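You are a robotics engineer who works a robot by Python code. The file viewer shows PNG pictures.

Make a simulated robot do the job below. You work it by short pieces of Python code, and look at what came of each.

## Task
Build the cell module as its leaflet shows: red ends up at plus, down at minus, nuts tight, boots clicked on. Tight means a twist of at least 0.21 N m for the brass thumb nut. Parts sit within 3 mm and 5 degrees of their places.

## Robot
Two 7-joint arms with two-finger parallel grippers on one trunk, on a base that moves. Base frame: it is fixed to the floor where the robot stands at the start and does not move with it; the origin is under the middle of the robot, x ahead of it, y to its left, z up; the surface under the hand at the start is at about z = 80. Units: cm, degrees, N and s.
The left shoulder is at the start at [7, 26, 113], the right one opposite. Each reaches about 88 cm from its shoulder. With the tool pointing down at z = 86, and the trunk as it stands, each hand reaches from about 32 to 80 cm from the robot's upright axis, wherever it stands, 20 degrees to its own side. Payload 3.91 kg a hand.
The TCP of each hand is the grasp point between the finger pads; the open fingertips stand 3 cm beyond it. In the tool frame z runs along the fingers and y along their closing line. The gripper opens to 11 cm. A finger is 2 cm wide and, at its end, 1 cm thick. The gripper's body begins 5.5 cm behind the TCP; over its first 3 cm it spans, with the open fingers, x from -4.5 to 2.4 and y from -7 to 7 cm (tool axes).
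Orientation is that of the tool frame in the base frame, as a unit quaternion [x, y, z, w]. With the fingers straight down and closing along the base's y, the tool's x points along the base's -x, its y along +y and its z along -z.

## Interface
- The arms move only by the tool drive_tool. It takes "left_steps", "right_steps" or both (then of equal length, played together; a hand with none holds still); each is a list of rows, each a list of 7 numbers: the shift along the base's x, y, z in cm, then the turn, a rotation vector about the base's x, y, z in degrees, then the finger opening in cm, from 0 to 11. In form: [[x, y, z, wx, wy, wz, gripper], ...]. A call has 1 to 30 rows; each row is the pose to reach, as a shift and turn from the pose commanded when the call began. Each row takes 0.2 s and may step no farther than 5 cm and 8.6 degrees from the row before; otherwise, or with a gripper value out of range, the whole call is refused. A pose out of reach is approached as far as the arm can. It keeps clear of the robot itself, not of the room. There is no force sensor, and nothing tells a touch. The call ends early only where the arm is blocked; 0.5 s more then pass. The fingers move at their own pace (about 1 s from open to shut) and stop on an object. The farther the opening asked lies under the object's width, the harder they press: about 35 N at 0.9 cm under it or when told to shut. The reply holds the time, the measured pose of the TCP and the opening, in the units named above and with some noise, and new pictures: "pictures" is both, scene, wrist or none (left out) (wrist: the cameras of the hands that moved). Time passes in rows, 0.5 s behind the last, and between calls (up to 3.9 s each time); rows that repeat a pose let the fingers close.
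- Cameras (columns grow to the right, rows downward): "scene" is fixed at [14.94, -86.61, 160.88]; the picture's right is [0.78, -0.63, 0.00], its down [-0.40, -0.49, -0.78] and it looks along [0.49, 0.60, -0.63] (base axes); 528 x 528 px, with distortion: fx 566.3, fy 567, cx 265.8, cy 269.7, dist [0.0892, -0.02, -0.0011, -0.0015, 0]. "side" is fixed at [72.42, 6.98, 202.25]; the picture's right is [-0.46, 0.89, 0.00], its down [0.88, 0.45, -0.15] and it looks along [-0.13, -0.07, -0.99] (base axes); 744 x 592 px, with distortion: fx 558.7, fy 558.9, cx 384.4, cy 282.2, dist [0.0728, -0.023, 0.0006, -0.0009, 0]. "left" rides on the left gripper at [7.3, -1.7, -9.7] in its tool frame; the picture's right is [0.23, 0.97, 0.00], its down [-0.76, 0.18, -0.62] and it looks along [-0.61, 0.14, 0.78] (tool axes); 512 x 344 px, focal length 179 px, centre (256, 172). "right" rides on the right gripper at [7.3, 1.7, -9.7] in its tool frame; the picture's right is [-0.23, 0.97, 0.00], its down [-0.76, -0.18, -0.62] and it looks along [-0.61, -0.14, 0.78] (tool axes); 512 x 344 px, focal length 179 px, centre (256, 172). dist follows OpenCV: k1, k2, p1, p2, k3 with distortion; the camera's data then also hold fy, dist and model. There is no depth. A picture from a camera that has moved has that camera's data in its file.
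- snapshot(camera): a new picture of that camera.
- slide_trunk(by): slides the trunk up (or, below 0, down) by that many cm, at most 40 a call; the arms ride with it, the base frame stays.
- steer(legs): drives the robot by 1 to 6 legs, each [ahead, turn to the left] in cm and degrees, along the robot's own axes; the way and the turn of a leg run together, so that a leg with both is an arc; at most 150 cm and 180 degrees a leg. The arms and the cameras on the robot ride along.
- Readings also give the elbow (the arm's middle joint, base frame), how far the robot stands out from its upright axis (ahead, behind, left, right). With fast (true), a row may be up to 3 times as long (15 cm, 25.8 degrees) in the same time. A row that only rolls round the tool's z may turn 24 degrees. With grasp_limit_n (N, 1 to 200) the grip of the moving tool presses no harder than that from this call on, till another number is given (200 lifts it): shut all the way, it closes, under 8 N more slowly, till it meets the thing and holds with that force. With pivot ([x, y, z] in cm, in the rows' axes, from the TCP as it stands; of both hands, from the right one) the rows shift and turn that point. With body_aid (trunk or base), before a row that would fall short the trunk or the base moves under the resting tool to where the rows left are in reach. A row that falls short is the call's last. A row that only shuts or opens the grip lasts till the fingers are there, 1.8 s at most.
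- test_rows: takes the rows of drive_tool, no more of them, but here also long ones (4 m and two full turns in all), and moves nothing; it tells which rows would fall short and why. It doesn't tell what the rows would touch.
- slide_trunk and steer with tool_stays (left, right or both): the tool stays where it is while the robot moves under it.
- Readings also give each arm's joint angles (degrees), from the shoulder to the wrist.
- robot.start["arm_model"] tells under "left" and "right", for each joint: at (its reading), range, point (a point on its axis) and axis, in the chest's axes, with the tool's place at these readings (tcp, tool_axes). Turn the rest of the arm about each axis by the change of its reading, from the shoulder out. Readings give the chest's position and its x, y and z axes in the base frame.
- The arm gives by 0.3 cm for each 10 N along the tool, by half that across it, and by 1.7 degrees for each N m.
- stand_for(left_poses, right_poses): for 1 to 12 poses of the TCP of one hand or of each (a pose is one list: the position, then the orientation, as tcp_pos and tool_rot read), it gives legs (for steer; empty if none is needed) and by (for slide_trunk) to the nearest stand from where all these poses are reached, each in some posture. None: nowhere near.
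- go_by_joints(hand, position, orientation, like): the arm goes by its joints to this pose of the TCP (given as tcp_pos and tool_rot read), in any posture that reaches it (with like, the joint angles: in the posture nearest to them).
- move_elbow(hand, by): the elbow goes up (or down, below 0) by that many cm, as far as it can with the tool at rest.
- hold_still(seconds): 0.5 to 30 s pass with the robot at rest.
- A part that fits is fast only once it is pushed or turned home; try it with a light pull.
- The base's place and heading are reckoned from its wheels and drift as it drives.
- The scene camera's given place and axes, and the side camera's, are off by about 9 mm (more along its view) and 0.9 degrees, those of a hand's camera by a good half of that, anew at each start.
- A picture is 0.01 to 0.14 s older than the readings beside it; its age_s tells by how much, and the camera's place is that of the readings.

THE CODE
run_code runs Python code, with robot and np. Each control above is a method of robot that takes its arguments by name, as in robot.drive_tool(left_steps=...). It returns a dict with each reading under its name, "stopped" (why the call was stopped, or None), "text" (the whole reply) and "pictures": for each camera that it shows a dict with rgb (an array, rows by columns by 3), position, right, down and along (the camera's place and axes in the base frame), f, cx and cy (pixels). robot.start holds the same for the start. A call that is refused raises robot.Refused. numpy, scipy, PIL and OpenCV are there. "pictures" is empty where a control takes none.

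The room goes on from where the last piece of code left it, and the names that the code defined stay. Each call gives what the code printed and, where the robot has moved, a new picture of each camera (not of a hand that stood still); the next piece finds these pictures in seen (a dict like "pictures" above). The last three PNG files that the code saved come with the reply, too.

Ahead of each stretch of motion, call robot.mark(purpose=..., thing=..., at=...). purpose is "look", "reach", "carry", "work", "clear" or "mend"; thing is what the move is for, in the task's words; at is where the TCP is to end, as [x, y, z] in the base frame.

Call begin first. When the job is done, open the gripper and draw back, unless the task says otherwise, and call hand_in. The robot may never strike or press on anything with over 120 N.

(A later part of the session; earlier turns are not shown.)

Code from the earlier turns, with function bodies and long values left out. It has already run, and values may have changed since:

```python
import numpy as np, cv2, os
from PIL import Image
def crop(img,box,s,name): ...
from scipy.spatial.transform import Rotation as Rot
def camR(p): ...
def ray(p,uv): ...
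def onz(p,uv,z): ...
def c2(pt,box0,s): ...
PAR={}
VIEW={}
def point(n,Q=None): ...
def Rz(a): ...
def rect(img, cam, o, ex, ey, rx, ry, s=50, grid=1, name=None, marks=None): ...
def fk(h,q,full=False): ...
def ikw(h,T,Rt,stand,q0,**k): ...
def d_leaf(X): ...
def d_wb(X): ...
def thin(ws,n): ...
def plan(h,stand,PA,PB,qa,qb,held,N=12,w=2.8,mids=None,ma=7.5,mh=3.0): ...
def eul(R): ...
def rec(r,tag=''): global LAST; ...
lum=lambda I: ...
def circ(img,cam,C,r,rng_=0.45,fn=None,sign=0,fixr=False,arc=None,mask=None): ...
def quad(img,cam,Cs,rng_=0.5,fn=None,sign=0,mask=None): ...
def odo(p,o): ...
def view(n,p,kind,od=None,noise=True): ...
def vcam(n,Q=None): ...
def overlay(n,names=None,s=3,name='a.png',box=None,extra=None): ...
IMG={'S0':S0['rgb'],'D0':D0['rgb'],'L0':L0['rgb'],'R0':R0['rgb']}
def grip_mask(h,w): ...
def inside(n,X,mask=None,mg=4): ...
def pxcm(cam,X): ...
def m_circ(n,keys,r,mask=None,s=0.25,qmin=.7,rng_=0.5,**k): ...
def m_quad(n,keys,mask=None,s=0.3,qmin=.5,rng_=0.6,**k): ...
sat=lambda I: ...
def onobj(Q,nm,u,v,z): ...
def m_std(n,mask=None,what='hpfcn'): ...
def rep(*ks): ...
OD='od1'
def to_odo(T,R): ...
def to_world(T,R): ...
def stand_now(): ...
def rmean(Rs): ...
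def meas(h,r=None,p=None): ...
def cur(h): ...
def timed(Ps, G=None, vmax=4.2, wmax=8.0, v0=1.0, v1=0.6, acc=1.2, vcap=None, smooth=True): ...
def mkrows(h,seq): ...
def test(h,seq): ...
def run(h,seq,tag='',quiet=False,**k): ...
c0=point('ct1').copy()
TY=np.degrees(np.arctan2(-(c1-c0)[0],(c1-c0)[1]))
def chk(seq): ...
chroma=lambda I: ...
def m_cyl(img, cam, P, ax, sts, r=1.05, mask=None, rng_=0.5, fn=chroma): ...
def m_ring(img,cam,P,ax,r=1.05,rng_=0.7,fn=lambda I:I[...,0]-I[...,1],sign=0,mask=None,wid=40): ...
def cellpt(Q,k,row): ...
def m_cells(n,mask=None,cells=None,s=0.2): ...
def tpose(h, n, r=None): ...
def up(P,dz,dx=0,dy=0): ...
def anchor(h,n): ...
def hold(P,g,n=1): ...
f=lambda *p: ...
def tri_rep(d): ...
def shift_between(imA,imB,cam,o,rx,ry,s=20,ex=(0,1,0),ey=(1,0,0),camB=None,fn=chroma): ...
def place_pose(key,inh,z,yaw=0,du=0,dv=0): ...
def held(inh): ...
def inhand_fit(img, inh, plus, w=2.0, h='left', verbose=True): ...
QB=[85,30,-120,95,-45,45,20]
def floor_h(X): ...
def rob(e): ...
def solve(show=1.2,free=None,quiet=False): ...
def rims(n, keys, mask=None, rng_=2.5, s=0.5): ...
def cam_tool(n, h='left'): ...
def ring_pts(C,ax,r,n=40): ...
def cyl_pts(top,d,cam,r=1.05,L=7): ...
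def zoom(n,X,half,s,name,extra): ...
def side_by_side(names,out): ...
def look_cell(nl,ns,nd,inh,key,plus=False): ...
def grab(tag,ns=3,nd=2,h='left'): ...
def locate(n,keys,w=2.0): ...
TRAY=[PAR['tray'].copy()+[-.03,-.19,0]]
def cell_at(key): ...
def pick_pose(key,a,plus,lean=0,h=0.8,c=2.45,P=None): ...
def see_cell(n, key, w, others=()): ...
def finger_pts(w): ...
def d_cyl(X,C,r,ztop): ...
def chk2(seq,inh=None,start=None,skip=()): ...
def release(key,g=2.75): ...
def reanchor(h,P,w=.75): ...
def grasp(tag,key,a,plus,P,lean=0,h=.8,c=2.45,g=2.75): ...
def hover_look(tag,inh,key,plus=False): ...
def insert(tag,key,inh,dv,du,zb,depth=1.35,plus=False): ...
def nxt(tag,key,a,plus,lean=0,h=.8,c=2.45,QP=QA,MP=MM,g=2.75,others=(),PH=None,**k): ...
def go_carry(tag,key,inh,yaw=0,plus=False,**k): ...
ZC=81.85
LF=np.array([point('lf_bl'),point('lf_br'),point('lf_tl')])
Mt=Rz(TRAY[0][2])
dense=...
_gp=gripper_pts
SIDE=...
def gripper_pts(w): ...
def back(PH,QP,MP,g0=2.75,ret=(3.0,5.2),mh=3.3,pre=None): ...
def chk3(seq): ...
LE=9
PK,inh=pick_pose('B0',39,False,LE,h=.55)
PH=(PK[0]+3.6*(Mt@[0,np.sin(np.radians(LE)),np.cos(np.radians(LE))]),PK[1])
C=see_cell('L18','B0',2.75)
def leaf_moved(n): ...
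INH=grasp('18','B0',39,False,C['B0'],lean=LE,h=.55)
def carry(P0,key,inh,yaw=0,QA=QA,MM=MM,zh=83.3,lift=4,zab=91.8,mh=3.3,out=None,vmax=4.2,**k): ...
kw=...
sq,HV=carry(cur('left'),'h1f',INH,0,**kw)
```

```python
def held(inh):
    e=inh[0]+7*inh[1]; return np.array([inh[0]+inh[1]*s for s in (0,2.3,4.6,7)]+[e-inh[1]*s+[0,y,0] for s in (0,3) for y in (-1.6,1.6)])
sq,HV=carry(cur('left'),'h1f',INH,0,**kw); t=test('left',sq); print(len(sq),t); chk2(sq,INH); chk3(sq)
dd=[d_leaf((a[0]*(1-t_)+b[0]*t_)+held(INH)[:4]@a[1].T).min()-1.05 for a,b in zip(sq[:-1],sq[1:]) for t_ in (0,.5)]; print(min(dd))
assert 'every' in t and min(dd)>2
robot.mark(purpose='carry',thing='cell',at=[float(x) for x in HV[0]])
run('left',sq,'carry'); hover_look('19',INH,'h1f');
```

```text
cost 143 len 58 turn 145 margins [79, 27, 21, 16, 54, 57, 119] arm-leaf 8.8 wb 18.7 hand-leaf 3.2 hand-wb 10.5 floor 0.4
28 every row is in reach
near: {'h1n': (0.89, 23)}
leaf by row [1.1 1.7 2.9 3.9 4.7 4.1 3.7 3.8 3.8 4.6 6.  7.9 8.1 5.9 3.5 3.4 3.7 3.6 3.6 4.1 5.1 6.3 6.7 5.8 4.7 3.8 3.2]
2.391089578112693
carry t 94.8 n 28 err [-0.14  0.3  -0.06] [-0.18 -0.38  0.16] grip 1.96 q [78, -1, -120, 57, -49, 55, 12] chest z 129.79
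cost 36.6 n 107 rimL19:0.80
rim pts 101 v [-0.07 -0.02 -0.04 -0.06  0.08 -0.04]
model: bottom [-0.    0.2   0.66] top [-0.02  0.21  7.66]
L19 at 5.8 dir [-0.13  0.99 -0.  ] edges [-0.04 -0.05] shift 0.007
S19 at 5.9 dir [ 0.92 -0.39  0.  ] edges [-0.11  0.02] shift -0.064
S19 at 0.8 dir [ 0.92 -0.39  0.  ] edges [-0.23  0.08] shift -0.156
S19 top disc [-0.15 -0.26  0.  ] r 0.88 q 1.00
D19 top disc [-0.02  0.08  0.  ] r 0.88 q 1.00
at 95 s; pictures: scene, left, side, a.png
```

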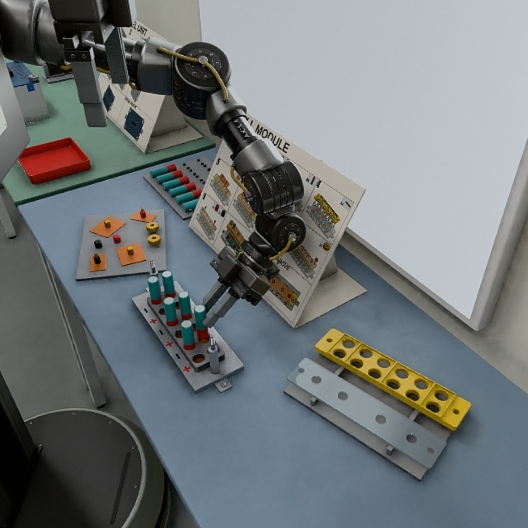

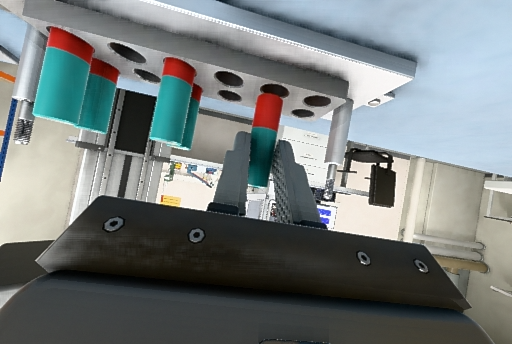

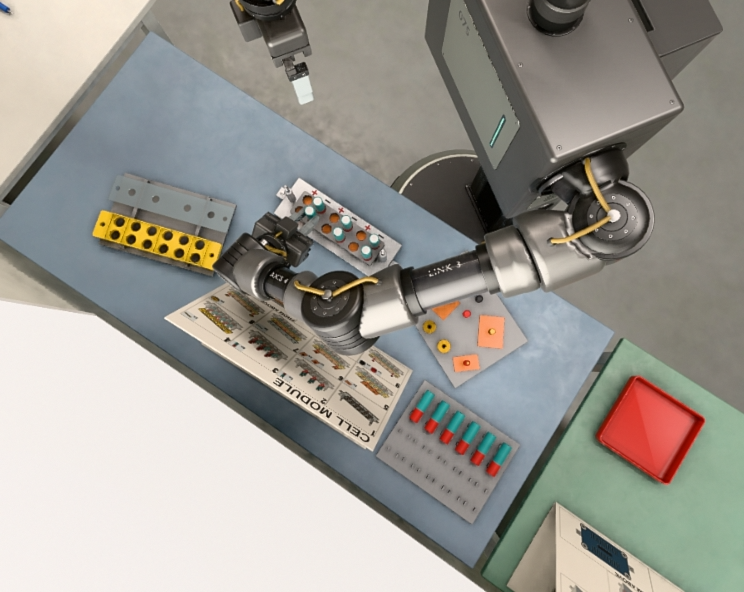

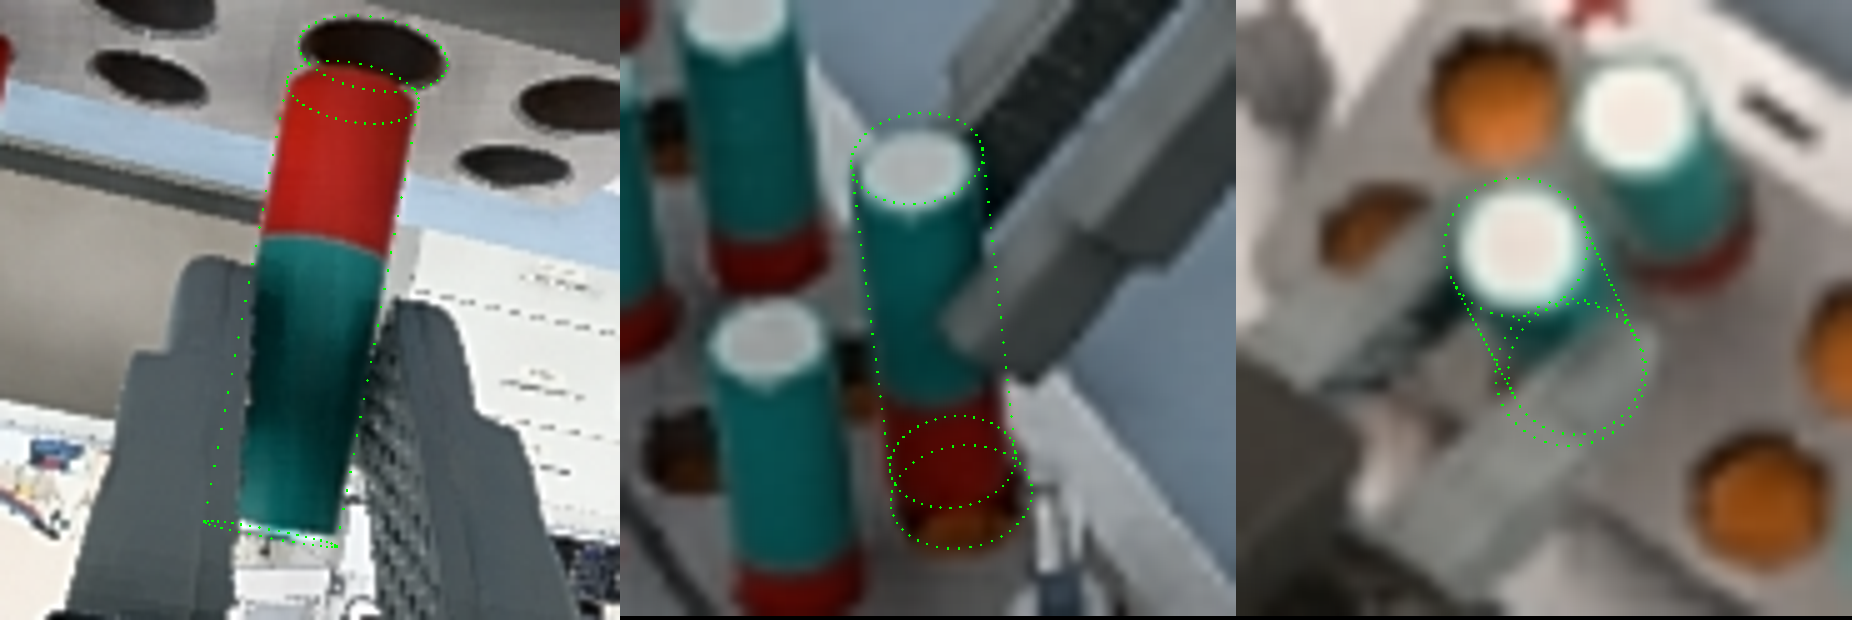

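```python
insert('19','h1f',INH,.08,-.21,.66,depth=1.3); release('h1f')
QPp=[86,70,-131,73,-70,28,124]; MP=[[100,65,-130,110,-60,40,110],[100,45,-125,115,-50,45,60]]
AS,CS,HS=27,-.45,.73
PK,inh=pick_pose('A5',AS,True,0,HS,CS); PH=up(PK,3.4); print(inh)
sq=back(PH,QPp,MP,mh=3.6); print(len(sq),test('left',sq)); chk(sq); chk2(sq,start=(*cur('left'),2.75)); chk3(sq)
print(test('left',thin(sq,26)+hold(PK,2.75)))
def simq(seq,q):
    stand=stand_now(); out=[]
    for T,R,g in seq:
        q,e=ikw('left',T,R,stand,q,mg=0); t,Rq,A,Pp=fk('left',q,True); Wp=Pp@Rz(stand[2]).T+[stand[0],stand[1],stand[3]]; out.append((q,d_leaf(Wp[3:]).min(),d_wb(Wp[3:]).min(),e))
    print('local ik end',np.round(q),'leaf %.1f wb %.1f err %.1f'%(min(o[1] for o in out),min(o[2] for o in out),max(o[3] for o in out))); return q
simq(sq+hold(PK,0),np.array(LAST['left_joint angles']));
```

```text
insert h1f t 96.3 n 6 err [-0.02  0.16  0.11] [-0.13 -0.38  0.26] grip 1.96 q [76, -3, -123, 52, -48, 58, 10] chest z 129.79
moved [ 0.05 -0.24 -1.91] slip -0.00 depth 1.25
open h1f t 97.0 n 1 err [0.01 0.15 0.11] [ 0.15 -0.03  0.01] grip 2.79 q [76, -3, -123, 52, -48, 58, 10] chest z 129.79
(array([-0.27, -0.  ,  2.55]), array([0.89, 0.  , 0.45]))
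cost 144 len 66 turn 182 margins [79, 24, 15, 31, 14, 51, 48] arm-leaf 8.2 wb 7.4 hand-leaf 3.2 hand-wb 5.6 floor 0.7
28 every row is in reach
hand-leaf 2.2 hand-wb 5.6 zmin 84.5 J6-leaf 8.0 J6-wb 8.7
near: {'h1f': (0.11, 0)}
leaf by row [ 2.2  2.2  2.4  2.8  3.2  3.5  3.9  4.4  4.7  4.8  4.7  4.4  4.   3.6  2.7  2.4  3.8  4.3  6.   6.7  8.5  9.5 11.1 13.3 15.8 17.5 18.4]
every row is in reach
local ik end [  69.   67. -112.   64.  -73.   24.  119.] leaf 8.0 wb 6.7 err 0.0
at 97 s; pictures: scene, left, side
```

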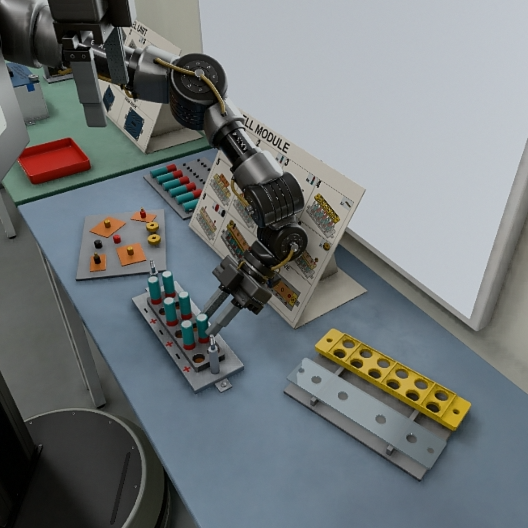

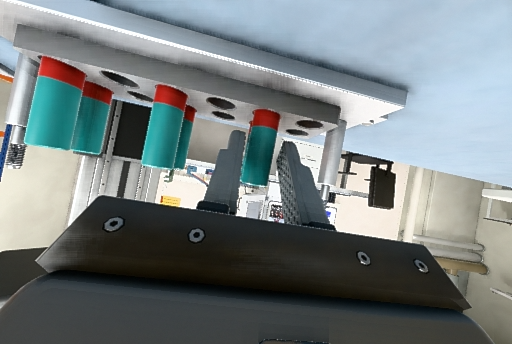

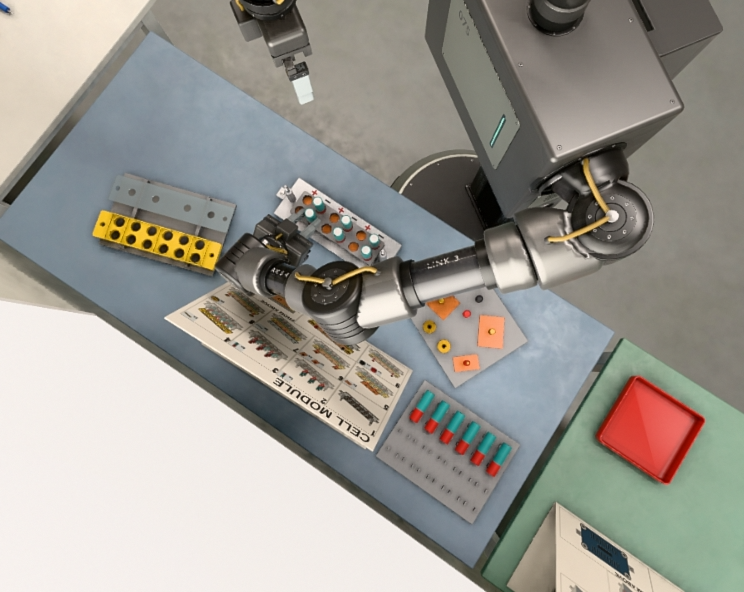

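```python
b0=np.array([c0[0],c0[1],0])
im=[]
for i,n in enumerate(('L3','L16','L18','D0')):
    rect(IMG[n],vcam(n),b0+[0,0,84.8],Rz(TY)@[0,1,0],Rz(TY)@[1,0,0],(-12,22),(20,32),28,name='t%d.png'%i)
o=Image.new('RGB',(952,336*4))
for i in range(4): o.paste(Image.open('t%d.png'%i),(0,336*i)); os.remove('t%d.png'%i)
o.save('a.png')
```

```text
at 97 s; pictures: a.png
```

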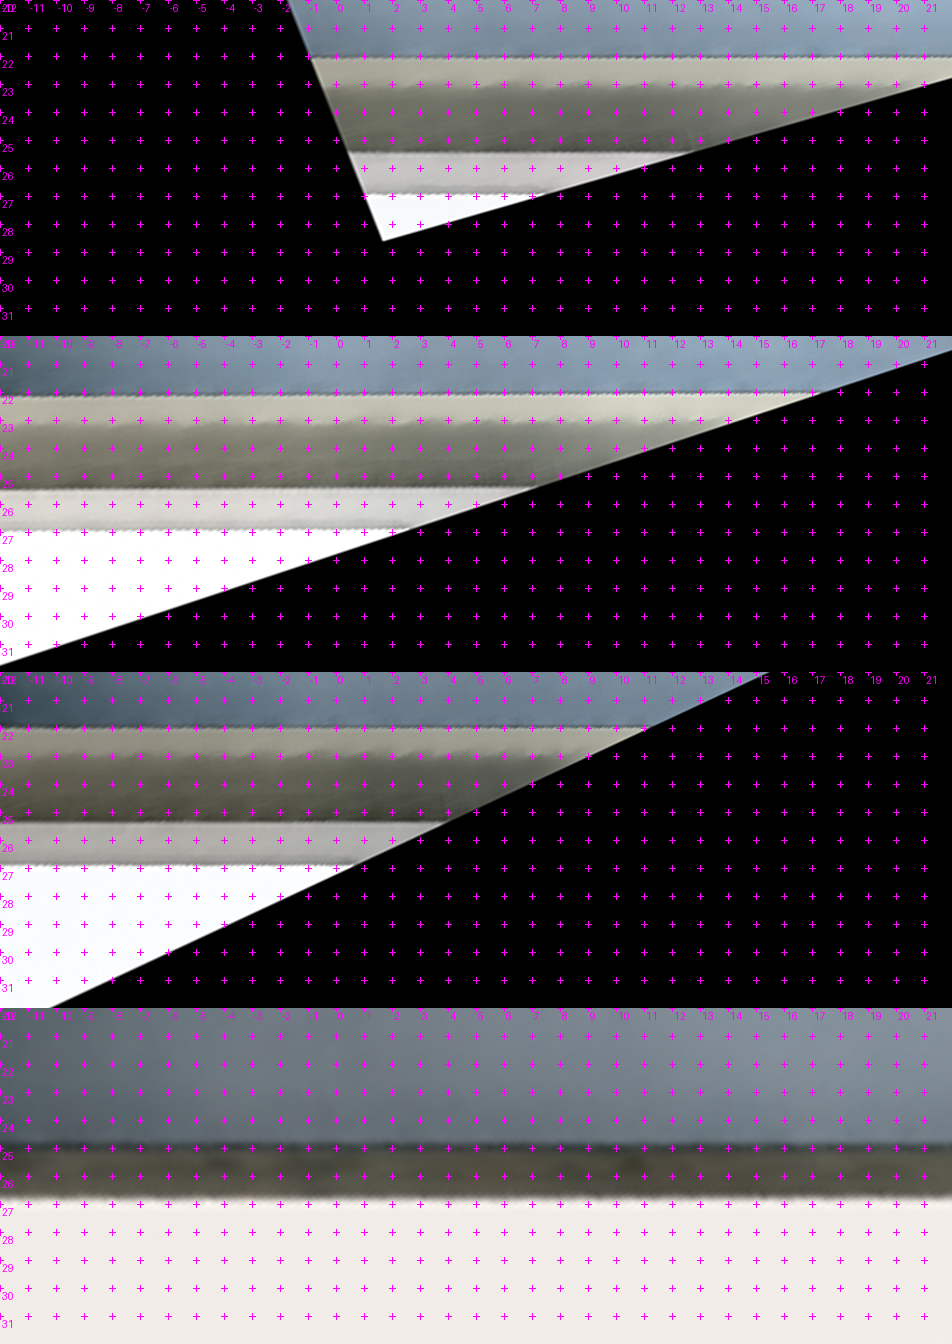

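```python
robot.mark(purpose='reach',thing='cell',at=[float(x) for x in PH[0]])
run('left',sq,'to A5'); grab('20',2,2)
src16='''
def see_cell(n,key,w,others=()):
    T,R=tpose('left',n); ct=vcam('Lt'); Rc=camR(ct)@R.T; cam=dict(ct,position=T+R@ct['position'],right=Rc[0],down=Rc[1],along=Rc[2])
    ax=Rz(TRAY[0][2])@[1,0,0]; mk=grip_mask('left',w+.6); out={}
    for k in (key,)+tuple(others):
        P=cell_at(k); ok=True
        for it in range(3):
            nn,e=m_cyl(IMG[n],cam,P,ax,np.r_[np.linspace(-3.8,-.5,10),np.linspace(.5,2,6)],mask=mk,rng_=.55); da=m_ring(IMG[n],cam,P,ax,mask=mk,wid=30)
            if da is None or min(e[0][1].sum(),e[1][1].sum())<4: ok=False; break
            a,b=np.median(e[0][0][e[0][1]]),np.median(e[1][0][e[1][1]]); P=P+nn*(a-b)/2+ax*da
            v=P-cam['position']; P=cam['position']+v*(ZC-cam['position'][2])/v[2]
        if ok:
            out[k]=P; de=m_ring(IMG[n],cam,P+2.6*ax,ax,fn=lambda I:I[...,0]-I[...,1],sign=-1,wid=30,rng_=.45)
            print(k,'off (v,u)',((P-cell_at(k))@Rz(TRAY[0][2]))[:2],'dia %.2f'%(2.1+a+b),'red end',de)
    return out
def armpts():
    t,Rq,A,Pp=fk('left',LAST['left_joint angles'],True); s=stand_now(); Wp=Pp@Rz(s[2]).T+[s[0],s[1],s[3]]
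    print('wb',d_wb(Wp[3:]),'leaf',d_leaf(Wp[3:]))
'''
exec(src16); C=see_cell('L20','A5',2.75,('A4','A3','A2','A1')); armpts(); leaf_moved('D20')
crop(IMG['L20'],(130,50,380,230),5,'a.png')
```

```text
to A5 t 103.0 n 28 err [-0.13  0.03  0.  ] [0.22 0.2  0.32] grip 2.79 q [78, 71, -117, 70, -76, 24, 121] chest z 129.42
A5 off (v,u) [-0.01  0.05] dia 2.00 red end -0.0021226157132539047
A4 off (v,u) [0.   0.06] dia 1.99 red end -0.027518558576016303
A3 off (v,u) [0.01 0.07] dia 2.00 red end -0.02002007395223322
A2 off (v,u) [0.02 0.08] dia 1.99 red end -0.019908326514764832
A1 off (v,u) [0.02 0.07] dia 1.96 red end -0.028993656060901846
wb [24.73  6.86  8.71 11.23] leaf [36.51 22.64 24.4  24.53]
leaflet moved [0.   0.   0.01] -0.01 1.00
at 103 s; pictures: scene, left, side, a.png
```

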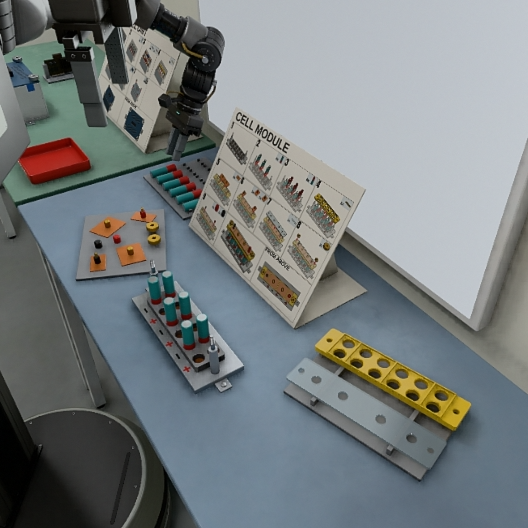

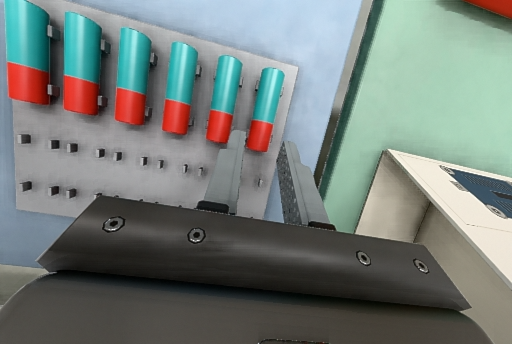

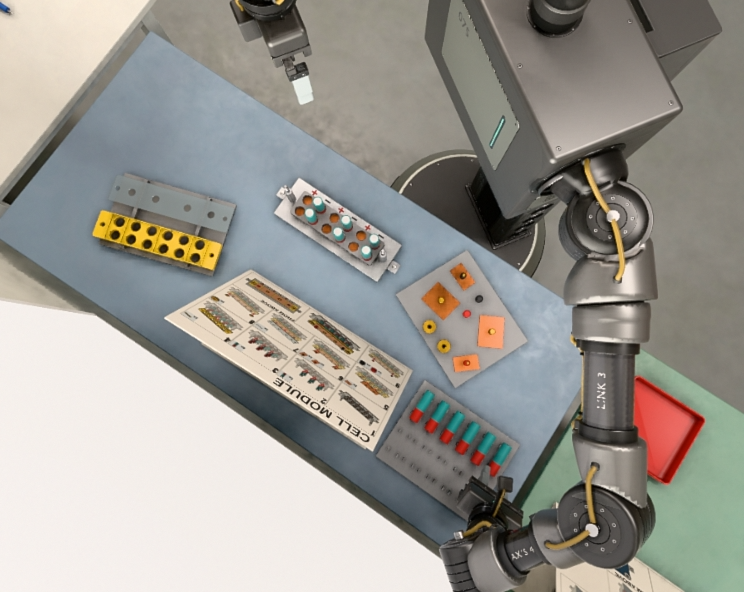

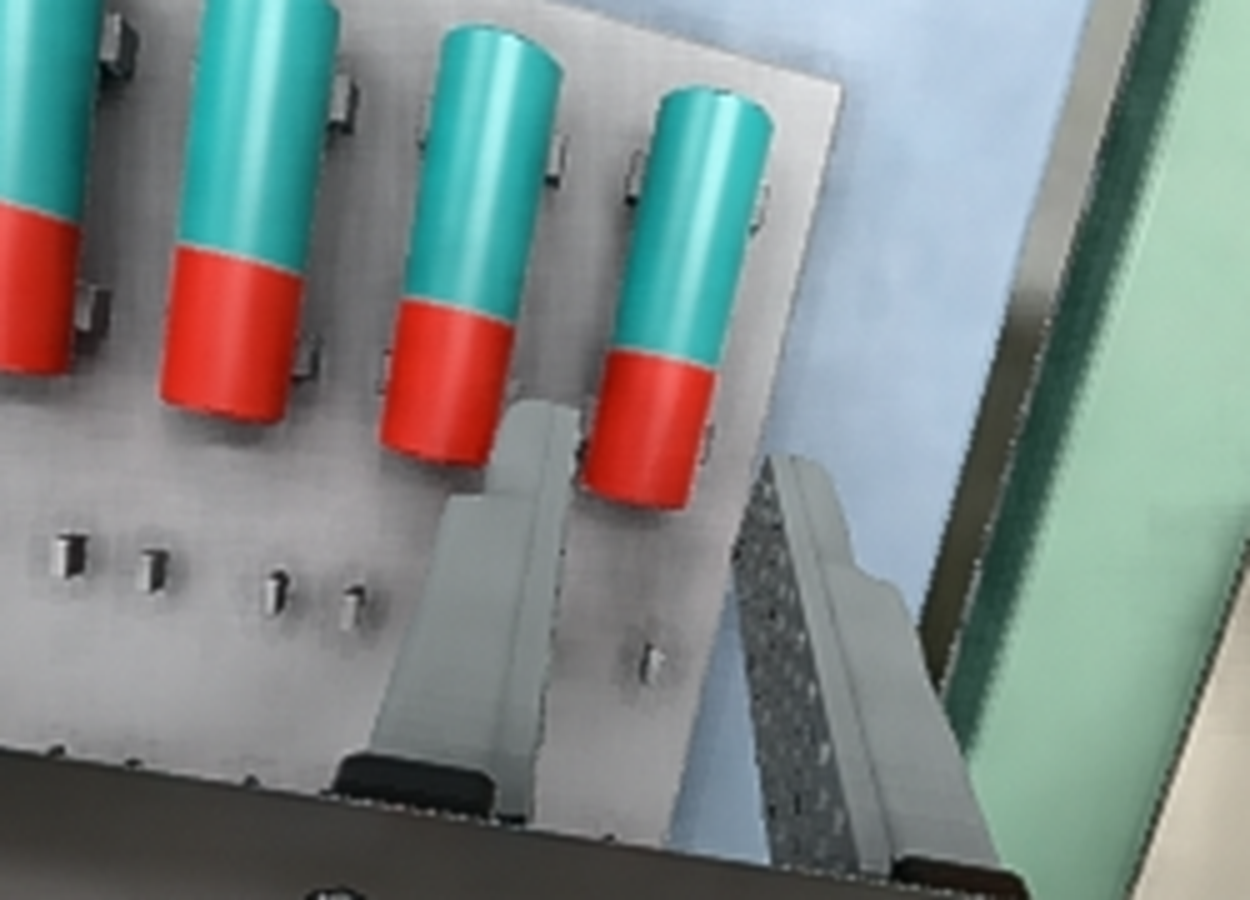

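```python
view('L18g',dict(VIEW['L18g'][0],rgb=IMG['L18g']),'left',OD)
crop(IMG['L18g'],(20,35,150,165),9,'a.png'); crop(IMG['L20'],(10,80,150,210),8,'b.png')
```

```text
at 103 s; pictures: a.png, b.png
```

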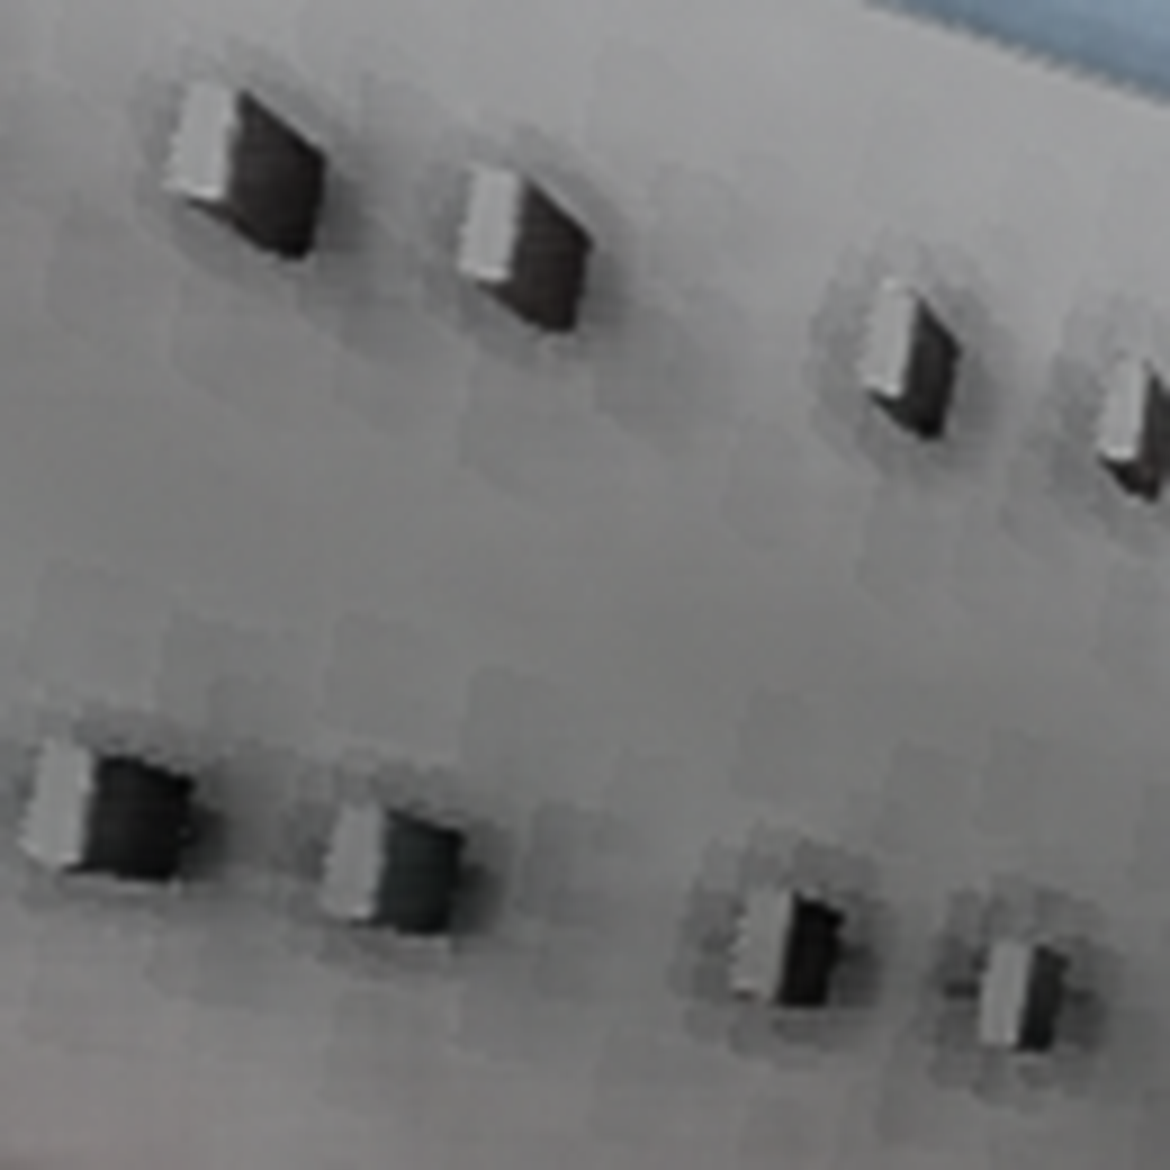

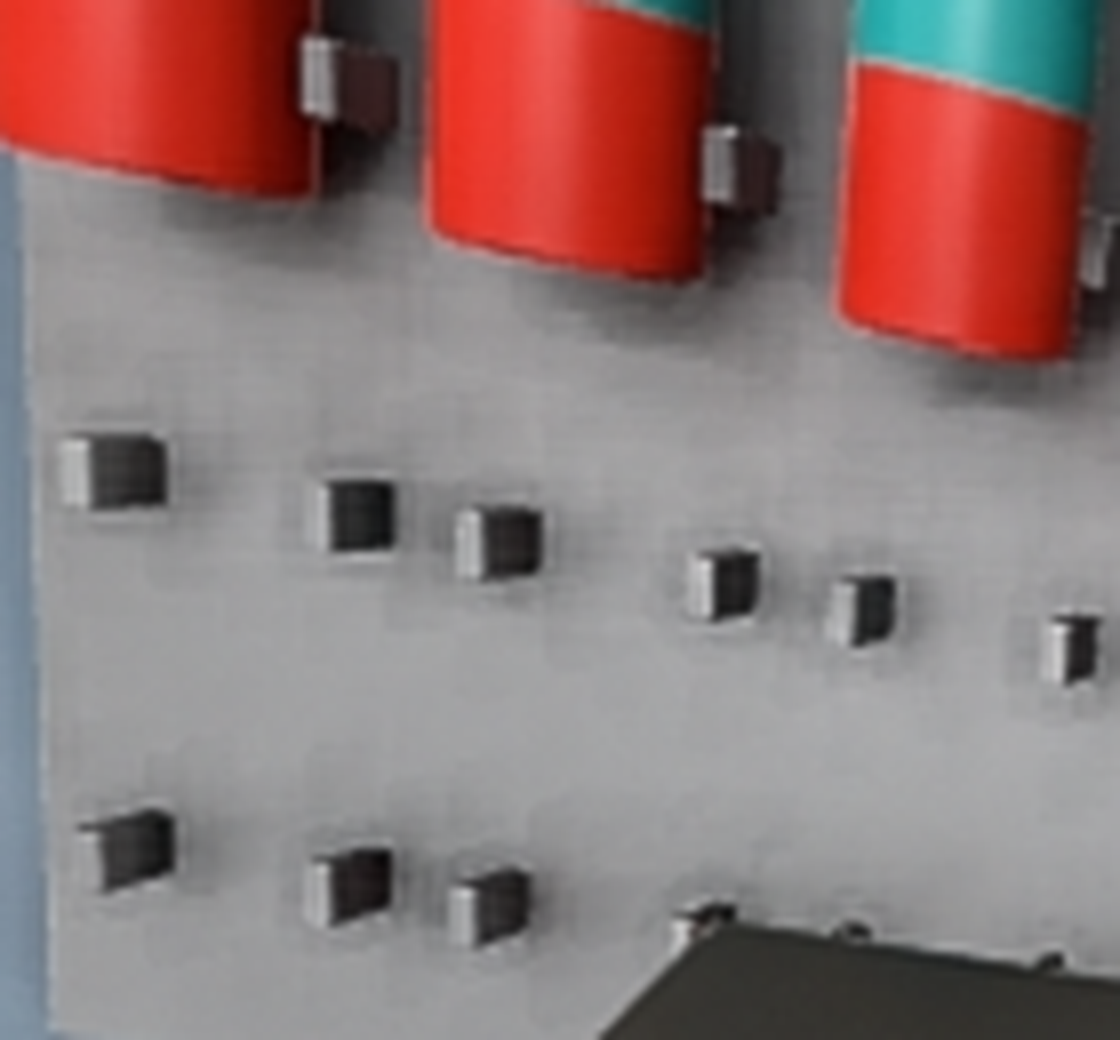

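```python
def vert_h(n,bot,top,z0):
    cam=vcam(n); B=onz(cam,bot,z0)[0]; v=ray(cam,top)[0]; t=((B-cam['position'])[:2]@v[:2])/(v[:2]@v[:2]); return B,(cam['position']+t*v)[2]-z0
f=lambda *p:c2(p,(20,35),9); g_=lambda *p:c2(p,(10,80),8)
for n,b,t in (('L18g',f(328,160),f(242,89)),('L18g',f(305,260),f(222,202)),('L18g',f(594,240),f(528,177)),('L18g',f(195,775),f(100,750)),('L18g',f(175,880),f(82,868)),('L20',g_(167,437),g_(90,433)),('L20',g_(168,505),g_(92,510)),('L20',g_(398,58),g_(335,37)),('L20',g_(395,135),g_(335,120)),('L20',g_(779,143),g_(737,127)),('L20',g_(776,215),g_(735,207))):
    B,h=vert_h(n,b,t,ZC-1.05); print(n,(B-cell_at('A0' if n=='L20' else 'B0'))@Rz(TRAY[0][2]),'h %.2f'%h)
```

```text
L18g [ 1.56 13.93 -1.05] h 0.73
L18g [ 0.84 13.93 -1.05] h 0.68
L18g [ 1.55 12.41 -1.05] h 0.74
L18g [-2.8  13.92 -1.05] h 0.71
L18g [-3.54 13.9  -1.05] h 0.68
L20 [ 5.55 -0.89 -1.05] h 0.72
L20 [ 6.31 -0.89 -1.05] h 0.73
L20 [ 0.96  1.36 -1.05] h 0.67
L20 [ 1.77  1.34 -1.05] h 0.64
L20 [ 0.95  5.14 -1.05] h 0.64
L20 [ 1.72  5.15 -1.05] h 0.62
at 103 s; pictures: none, as the robot has not moved
```

```python
HS=.78
INH=grasp('20','A5',AS,True,C['A5'],h=HS,c=CS); armpts()
kw=dict(QA=QPp,MM=MP,mh=3.6)
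sq,HV=carry(cur('left'),'h4n',INH,0,**kw); t=test('left',sq); print(len(sq),t); chk(sq); chk2(sq,INH); chk3(sq); simq(sq,np.array(LAST['left_joint angles']))
PF=place_pose('h4n',INH,82.68-1.3); chk2(hold(PF,2.0)+hold(PF,2.0)); chk2(hold(PF,2.55)*2)
crop(IMG['L20g'],(180,30,340,200),6,'a.png')
```

```text
grasp A5 t 104.9 n 6 err [ 0.05  0.13 -0.15] [-0.23 -0.14 -0.04] grip 1.98 q [72, 68, -117, 65, -71, 25, 120] chest z 129.42
at grasp, off aim (v,u,z) [ 0.08  0.11 -0.08]
in hand: top 0.0 ring -0.03 bottom -0.07 side [ 0.01 -0.03] n [-0.06 -0.99  0.12]
wb [24.21  7.08  8.76 11.24] leaf [34.16 21.91 24.81 24.95]
cost 100 len 58 turn 181 margins [78, 45, 14, 30, 14, 62, 48] arm-leaf 8.4 wb 7.4 hand-leaf 3.4 hand-wb 5.6 floor 0.3
30 every row is in reach
hand-leaf 2.9 hand-wb 5.6 zmin 82.2 J6-leaf 8.2 J6-wb 8.7
near: {'h5n': (0.69, 28), 'h3n': (0.69, 28)}
leaf by row [18.6 17.6 15.8 13.7 11.8 10.4  9.5  8.   6.9  5.8  4.6  3.7  2.9  2.9  3.8  4.   4.3  4.7  5.1  5.6  6.1  6.6  7.2  7.8  8.1  7.1  6.   5.   4.5]
local ik end [  75.   18. -113.   83.  -48.   51.   14.] leaf 8.2 wb 6.9 err 0.0
near: {'h5n': (0.54, 0), 'h5f': (0.06, 0), 'h3n': (0.54, 0), 'h3f': (0.06, 0)}
near: {'h5n': (0.26, 0), 'h5f': (-0.11, 0), 'h3n': (0.26, 0), 'h3f': (-0.11, 0)}
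at 105 s; pictures: scene, left, side, a.png
```

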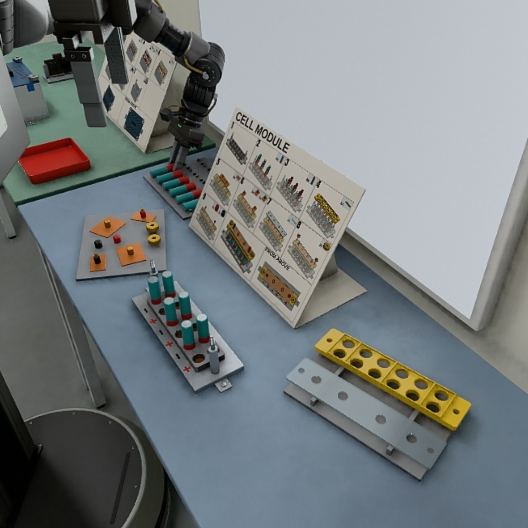

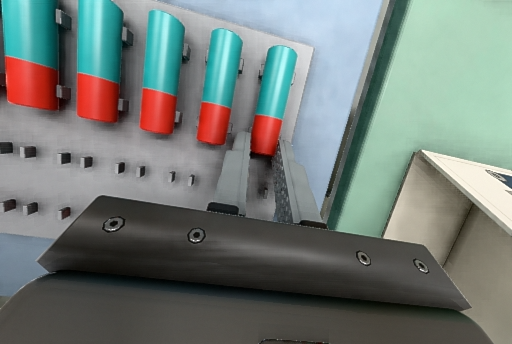

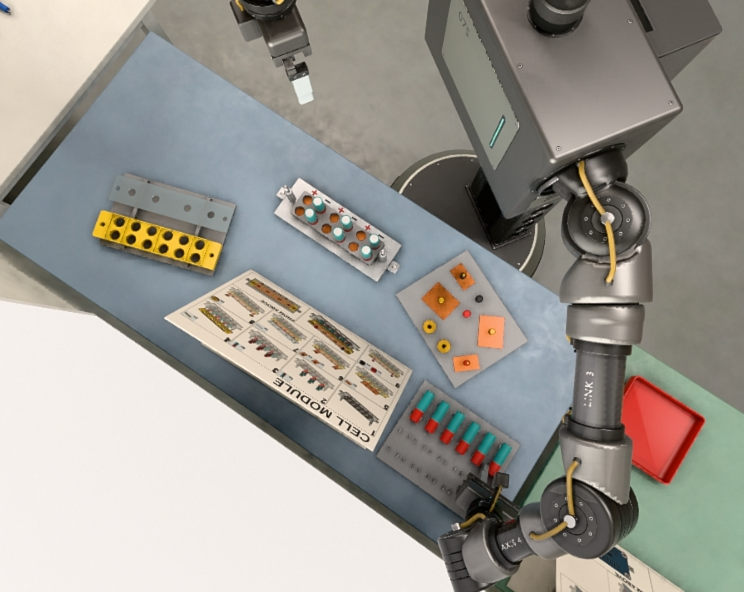

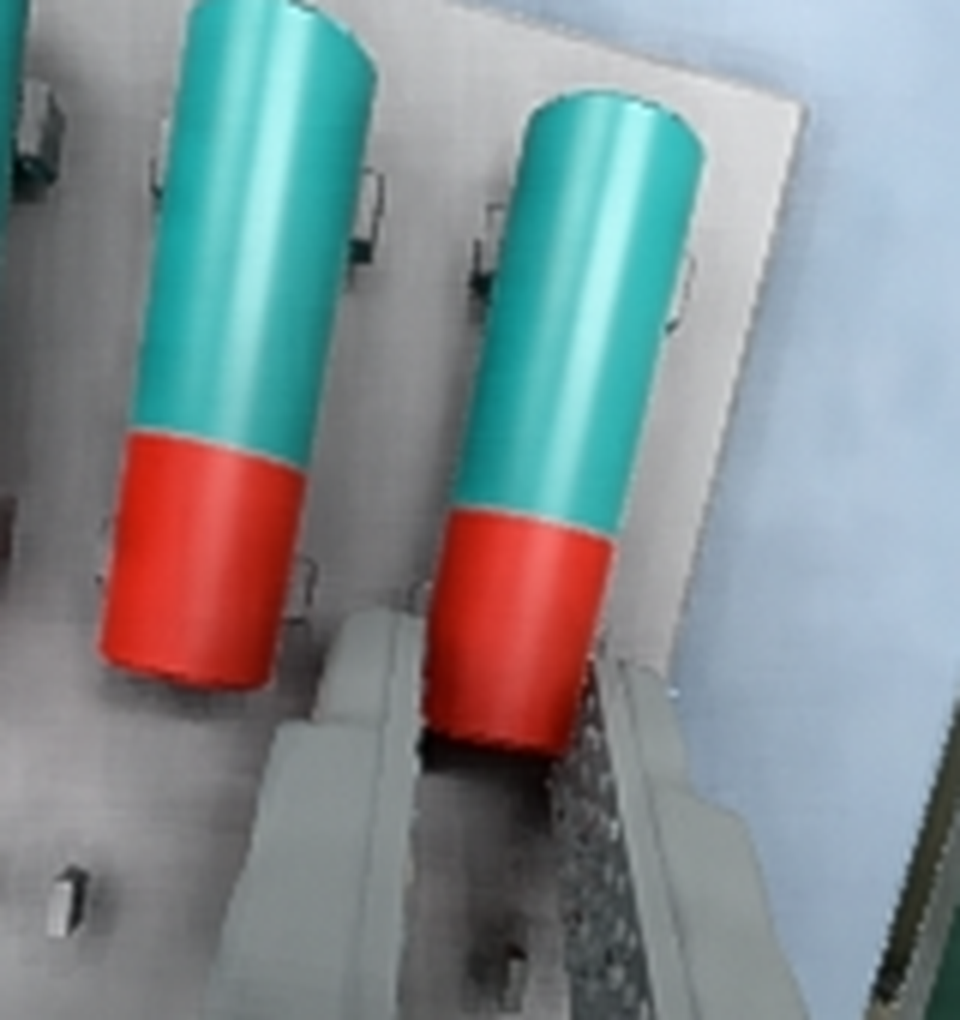

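```python
robot.mark(purpose='carry',thing='cell',at=[float(x) for x in HV[0]])
P0=cur('left'); run('left',[(*up(P0,z),0) for z in (.6,1.5,2.2)],'lift'); grab('20l',2,0); inhand_fit(IMG['L20l'],INH,True)
crop(IMG['L20l'],(180,30,340,200),6,'a.png')
```

```text
lift t 105.9 n 3 err [-0.07 -0.07 -0.04] [-0.16 -0.26 -0.18] grip 1.98 q [76, 70, -116, 68, -74, 24, 120] chest z 129.41
in hand: top 0.03 ring -0.0 bottom -0.06 side [-0.01 -0.03] n [-0.06 -0.99  0.12]
at 106 s; pictures: scene, left, side, a.png
```

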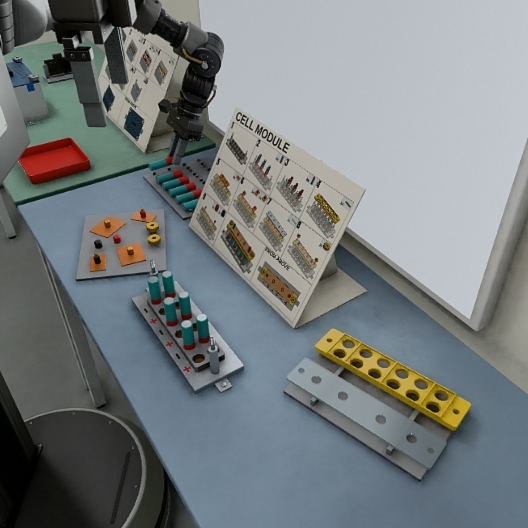

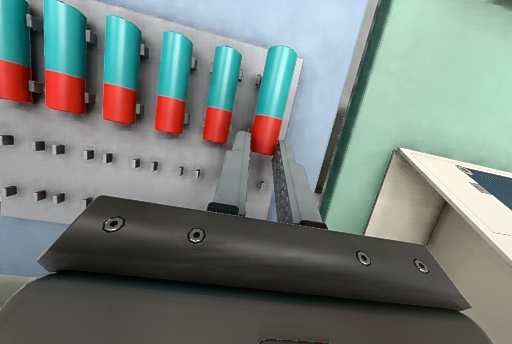

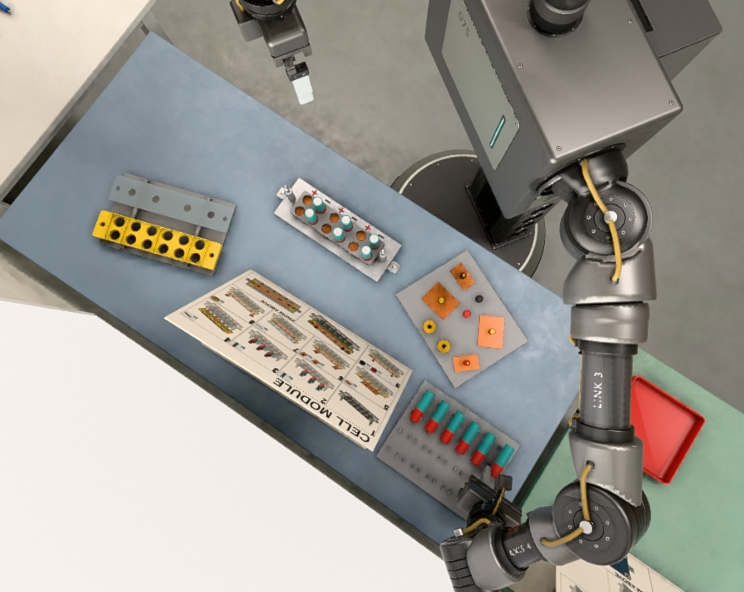

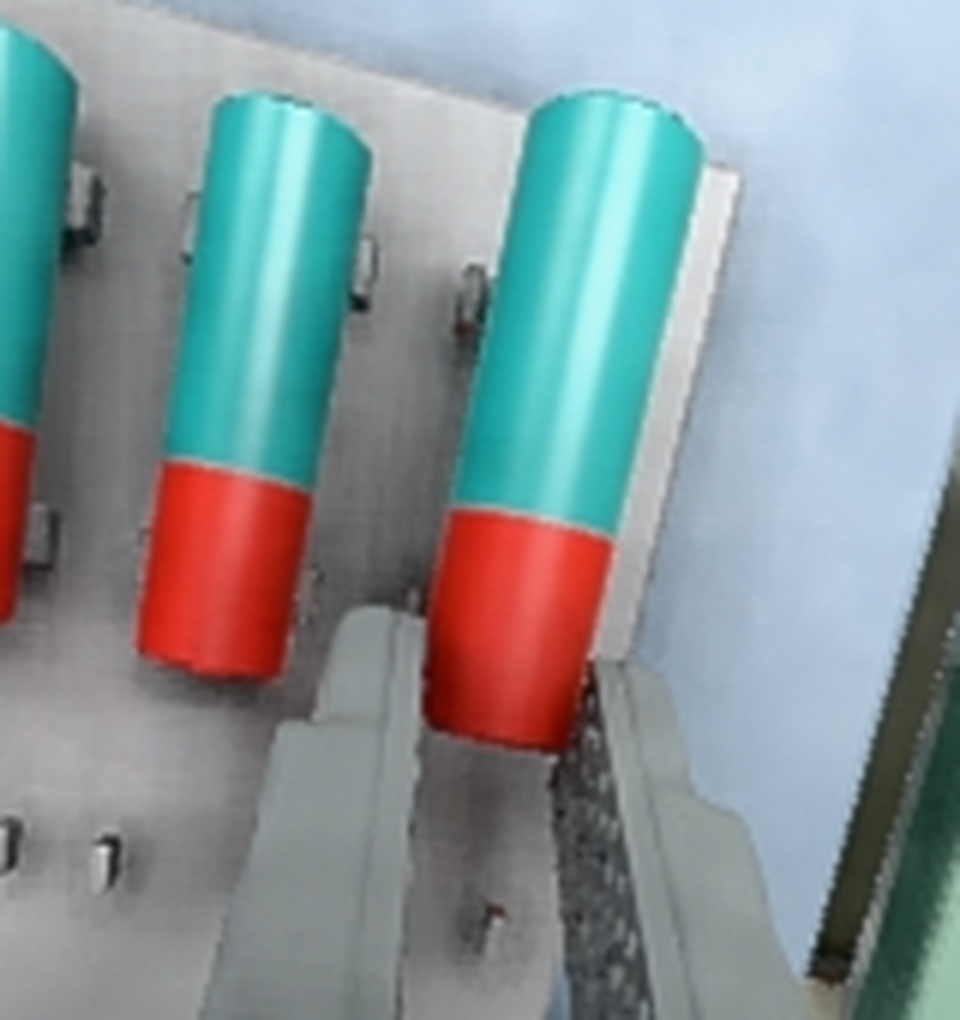

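```python
redn=lambda I:I[...,0]-I[...,1]
def look_cell(nl,ns,nd,inh,key,plus=False):
    T,R=cam_tool(nl); top=T+R@inh[0]; d=R@inh[1]; Mb=Rz(PAR['base'][2]); H=np.r_[point(key)[:2],PAR['ztop']]
    print('model: bottom',(top+7*d-H)@Mb,'top',(top-H)@Mb)
    for n,sts,fn in ((nl,np.linspace(5.4,6.6,10),None),(ns,np.linspace(5.0,6.6,8),None),(ns,np.linspace(3.2,4.6,8),None),(ns,np.linspace(1.2,2.3,8),redn),(nd,np.linspace(3,6.5,8),None)):
        nn,e=m_cyl(IMG[n],vcam(n),top,d,sts,rng_=.4,fn=fn); s=[np.median(o[k]) if k.sum()>2 else np.nan for o,k in e]
        print(n,'at %.1f'%np.mean(sts),'dir',nn@Mb,'edges',np.array(s),'shift %.3f'%((s[0]-s[1])/2))
    for n in (ns,nd):
        c=circ(IMG[n],vcam(n),top,.45,.4,fn=lambda I:I[...,1],sign=-1)
        if c: print(n,'top nub',(c[0]-top)@Mb,'r %.2f q %.2f'%c[1:])
    for i,(n,hf,s) in enumerate(((nl,62,5),(ns,28,11),(nd,22,14))): zoom(n,top+3.5*d,hf,s,'t%d.png'%i,cyl_pts(top,d,vcam(n))+[ring_pts(H,np.array([0,0,1.]),1.18)])
    side_by_side(['t0.png','t1.png','t2.png'],'a.png')
    return top,d
def carry(P0,key,inh,yaw=0,QA=QA,MM=MM,zh=83.3,lift=4,zab=91.8,mh=3.3,out=None,vmax=4.2,**k):
    AB=place_pose(key,inh,zab,yaw,**k); HV=place_pose(key,inh,zh,yaw,**k)
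    if out is None: pre=[P0,up(P0,.45*lift)]; PA=up(P0,lift); vc=[1,1.6]
    else: pre=[P0]+[(P0[0]+o,P0[1]) for o in out]; PA=pre[-1]; vc=[1,1.6,2.4]
    Q,Tw,Rw=plan('left',stand_now(),PA,AB,QA,QB,held(inh),N=14,mids=MM,ma=8.5,mh=mh)
    Ps=pre+list(zip(Tw,Rw))[1:-1]+[up(AB,-1.5),up(HV,3),HV]
    return timed(Ps,np.zeros(len(Ps)),v1=.5,wmax=8.4,vcap=vc+[vmax]*12+[2,2.2,1]),HV
go_carry('21','h4n',INH,plus=True,lift=2,**kw); armpts()
```

```text
cost 100 len 58 turn 181 margins [78, 45, 14, 30, 14, 62, 48] arm-leaf 8.4 wb 7.4 hand-leaf 3.4 hand-wb 5.6 floor 0.3
28 every row is in reach
hand-leaf 3.0 hand-wb 5.6 zmin 84.6 J6-leaf 8.2 J6-wb 8.7
near: {'h5n': (0.69, 26), 'h3n': (0.69, 26)}
carry t 111.9 n 28 err [-0.05 -0.05 -0.07] [0.08 0.14 0.14] grip 1.93 q [75, 18, -113, 82, -48, 51, 14] chest z 129.8
cost 40.4 n 51 rimL21:1.18
rim pts 45 v [-0.06 -0.03  0.15  0.03  0.04  0.08]
model: bottom [ 0.1  -0.02  0.62] top [ 0.13 -0.03  7.62]
L21 at 6.0 dir [-0.14  0.99  0.  ] edges [-0.02 -0.02] shift 0.001
S21 at 5.8 dir [ 0.95 -0.32 -0.  ] edges [-0.02 -0.03] shift 0.005
S21 at 3.9 dir [ 0.95 -0.32 -0.  ] edges [-0.1   0.02] shift -0.056
S21 at 1.7 dir [ 0.95 -0.32 -0.  ] edges [0.24 0.03] shift 0.107
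D21 at 4.8 dir [-0.72  0.69  0.  ] edges [ 0.15 -0.3 ] shift 0.228
S21 top nub [-0.41  0.02  0.  ] r 0.23 q 0.88
D21 top nub [0.01 0.03 0.  ] r 0.56 q 1.00
wb [21.75 23.83 25.48 30.38] leaf [16.38 11.77  9.47 12.44]
at 112 s; pictures: scene, left, side, a.png
```

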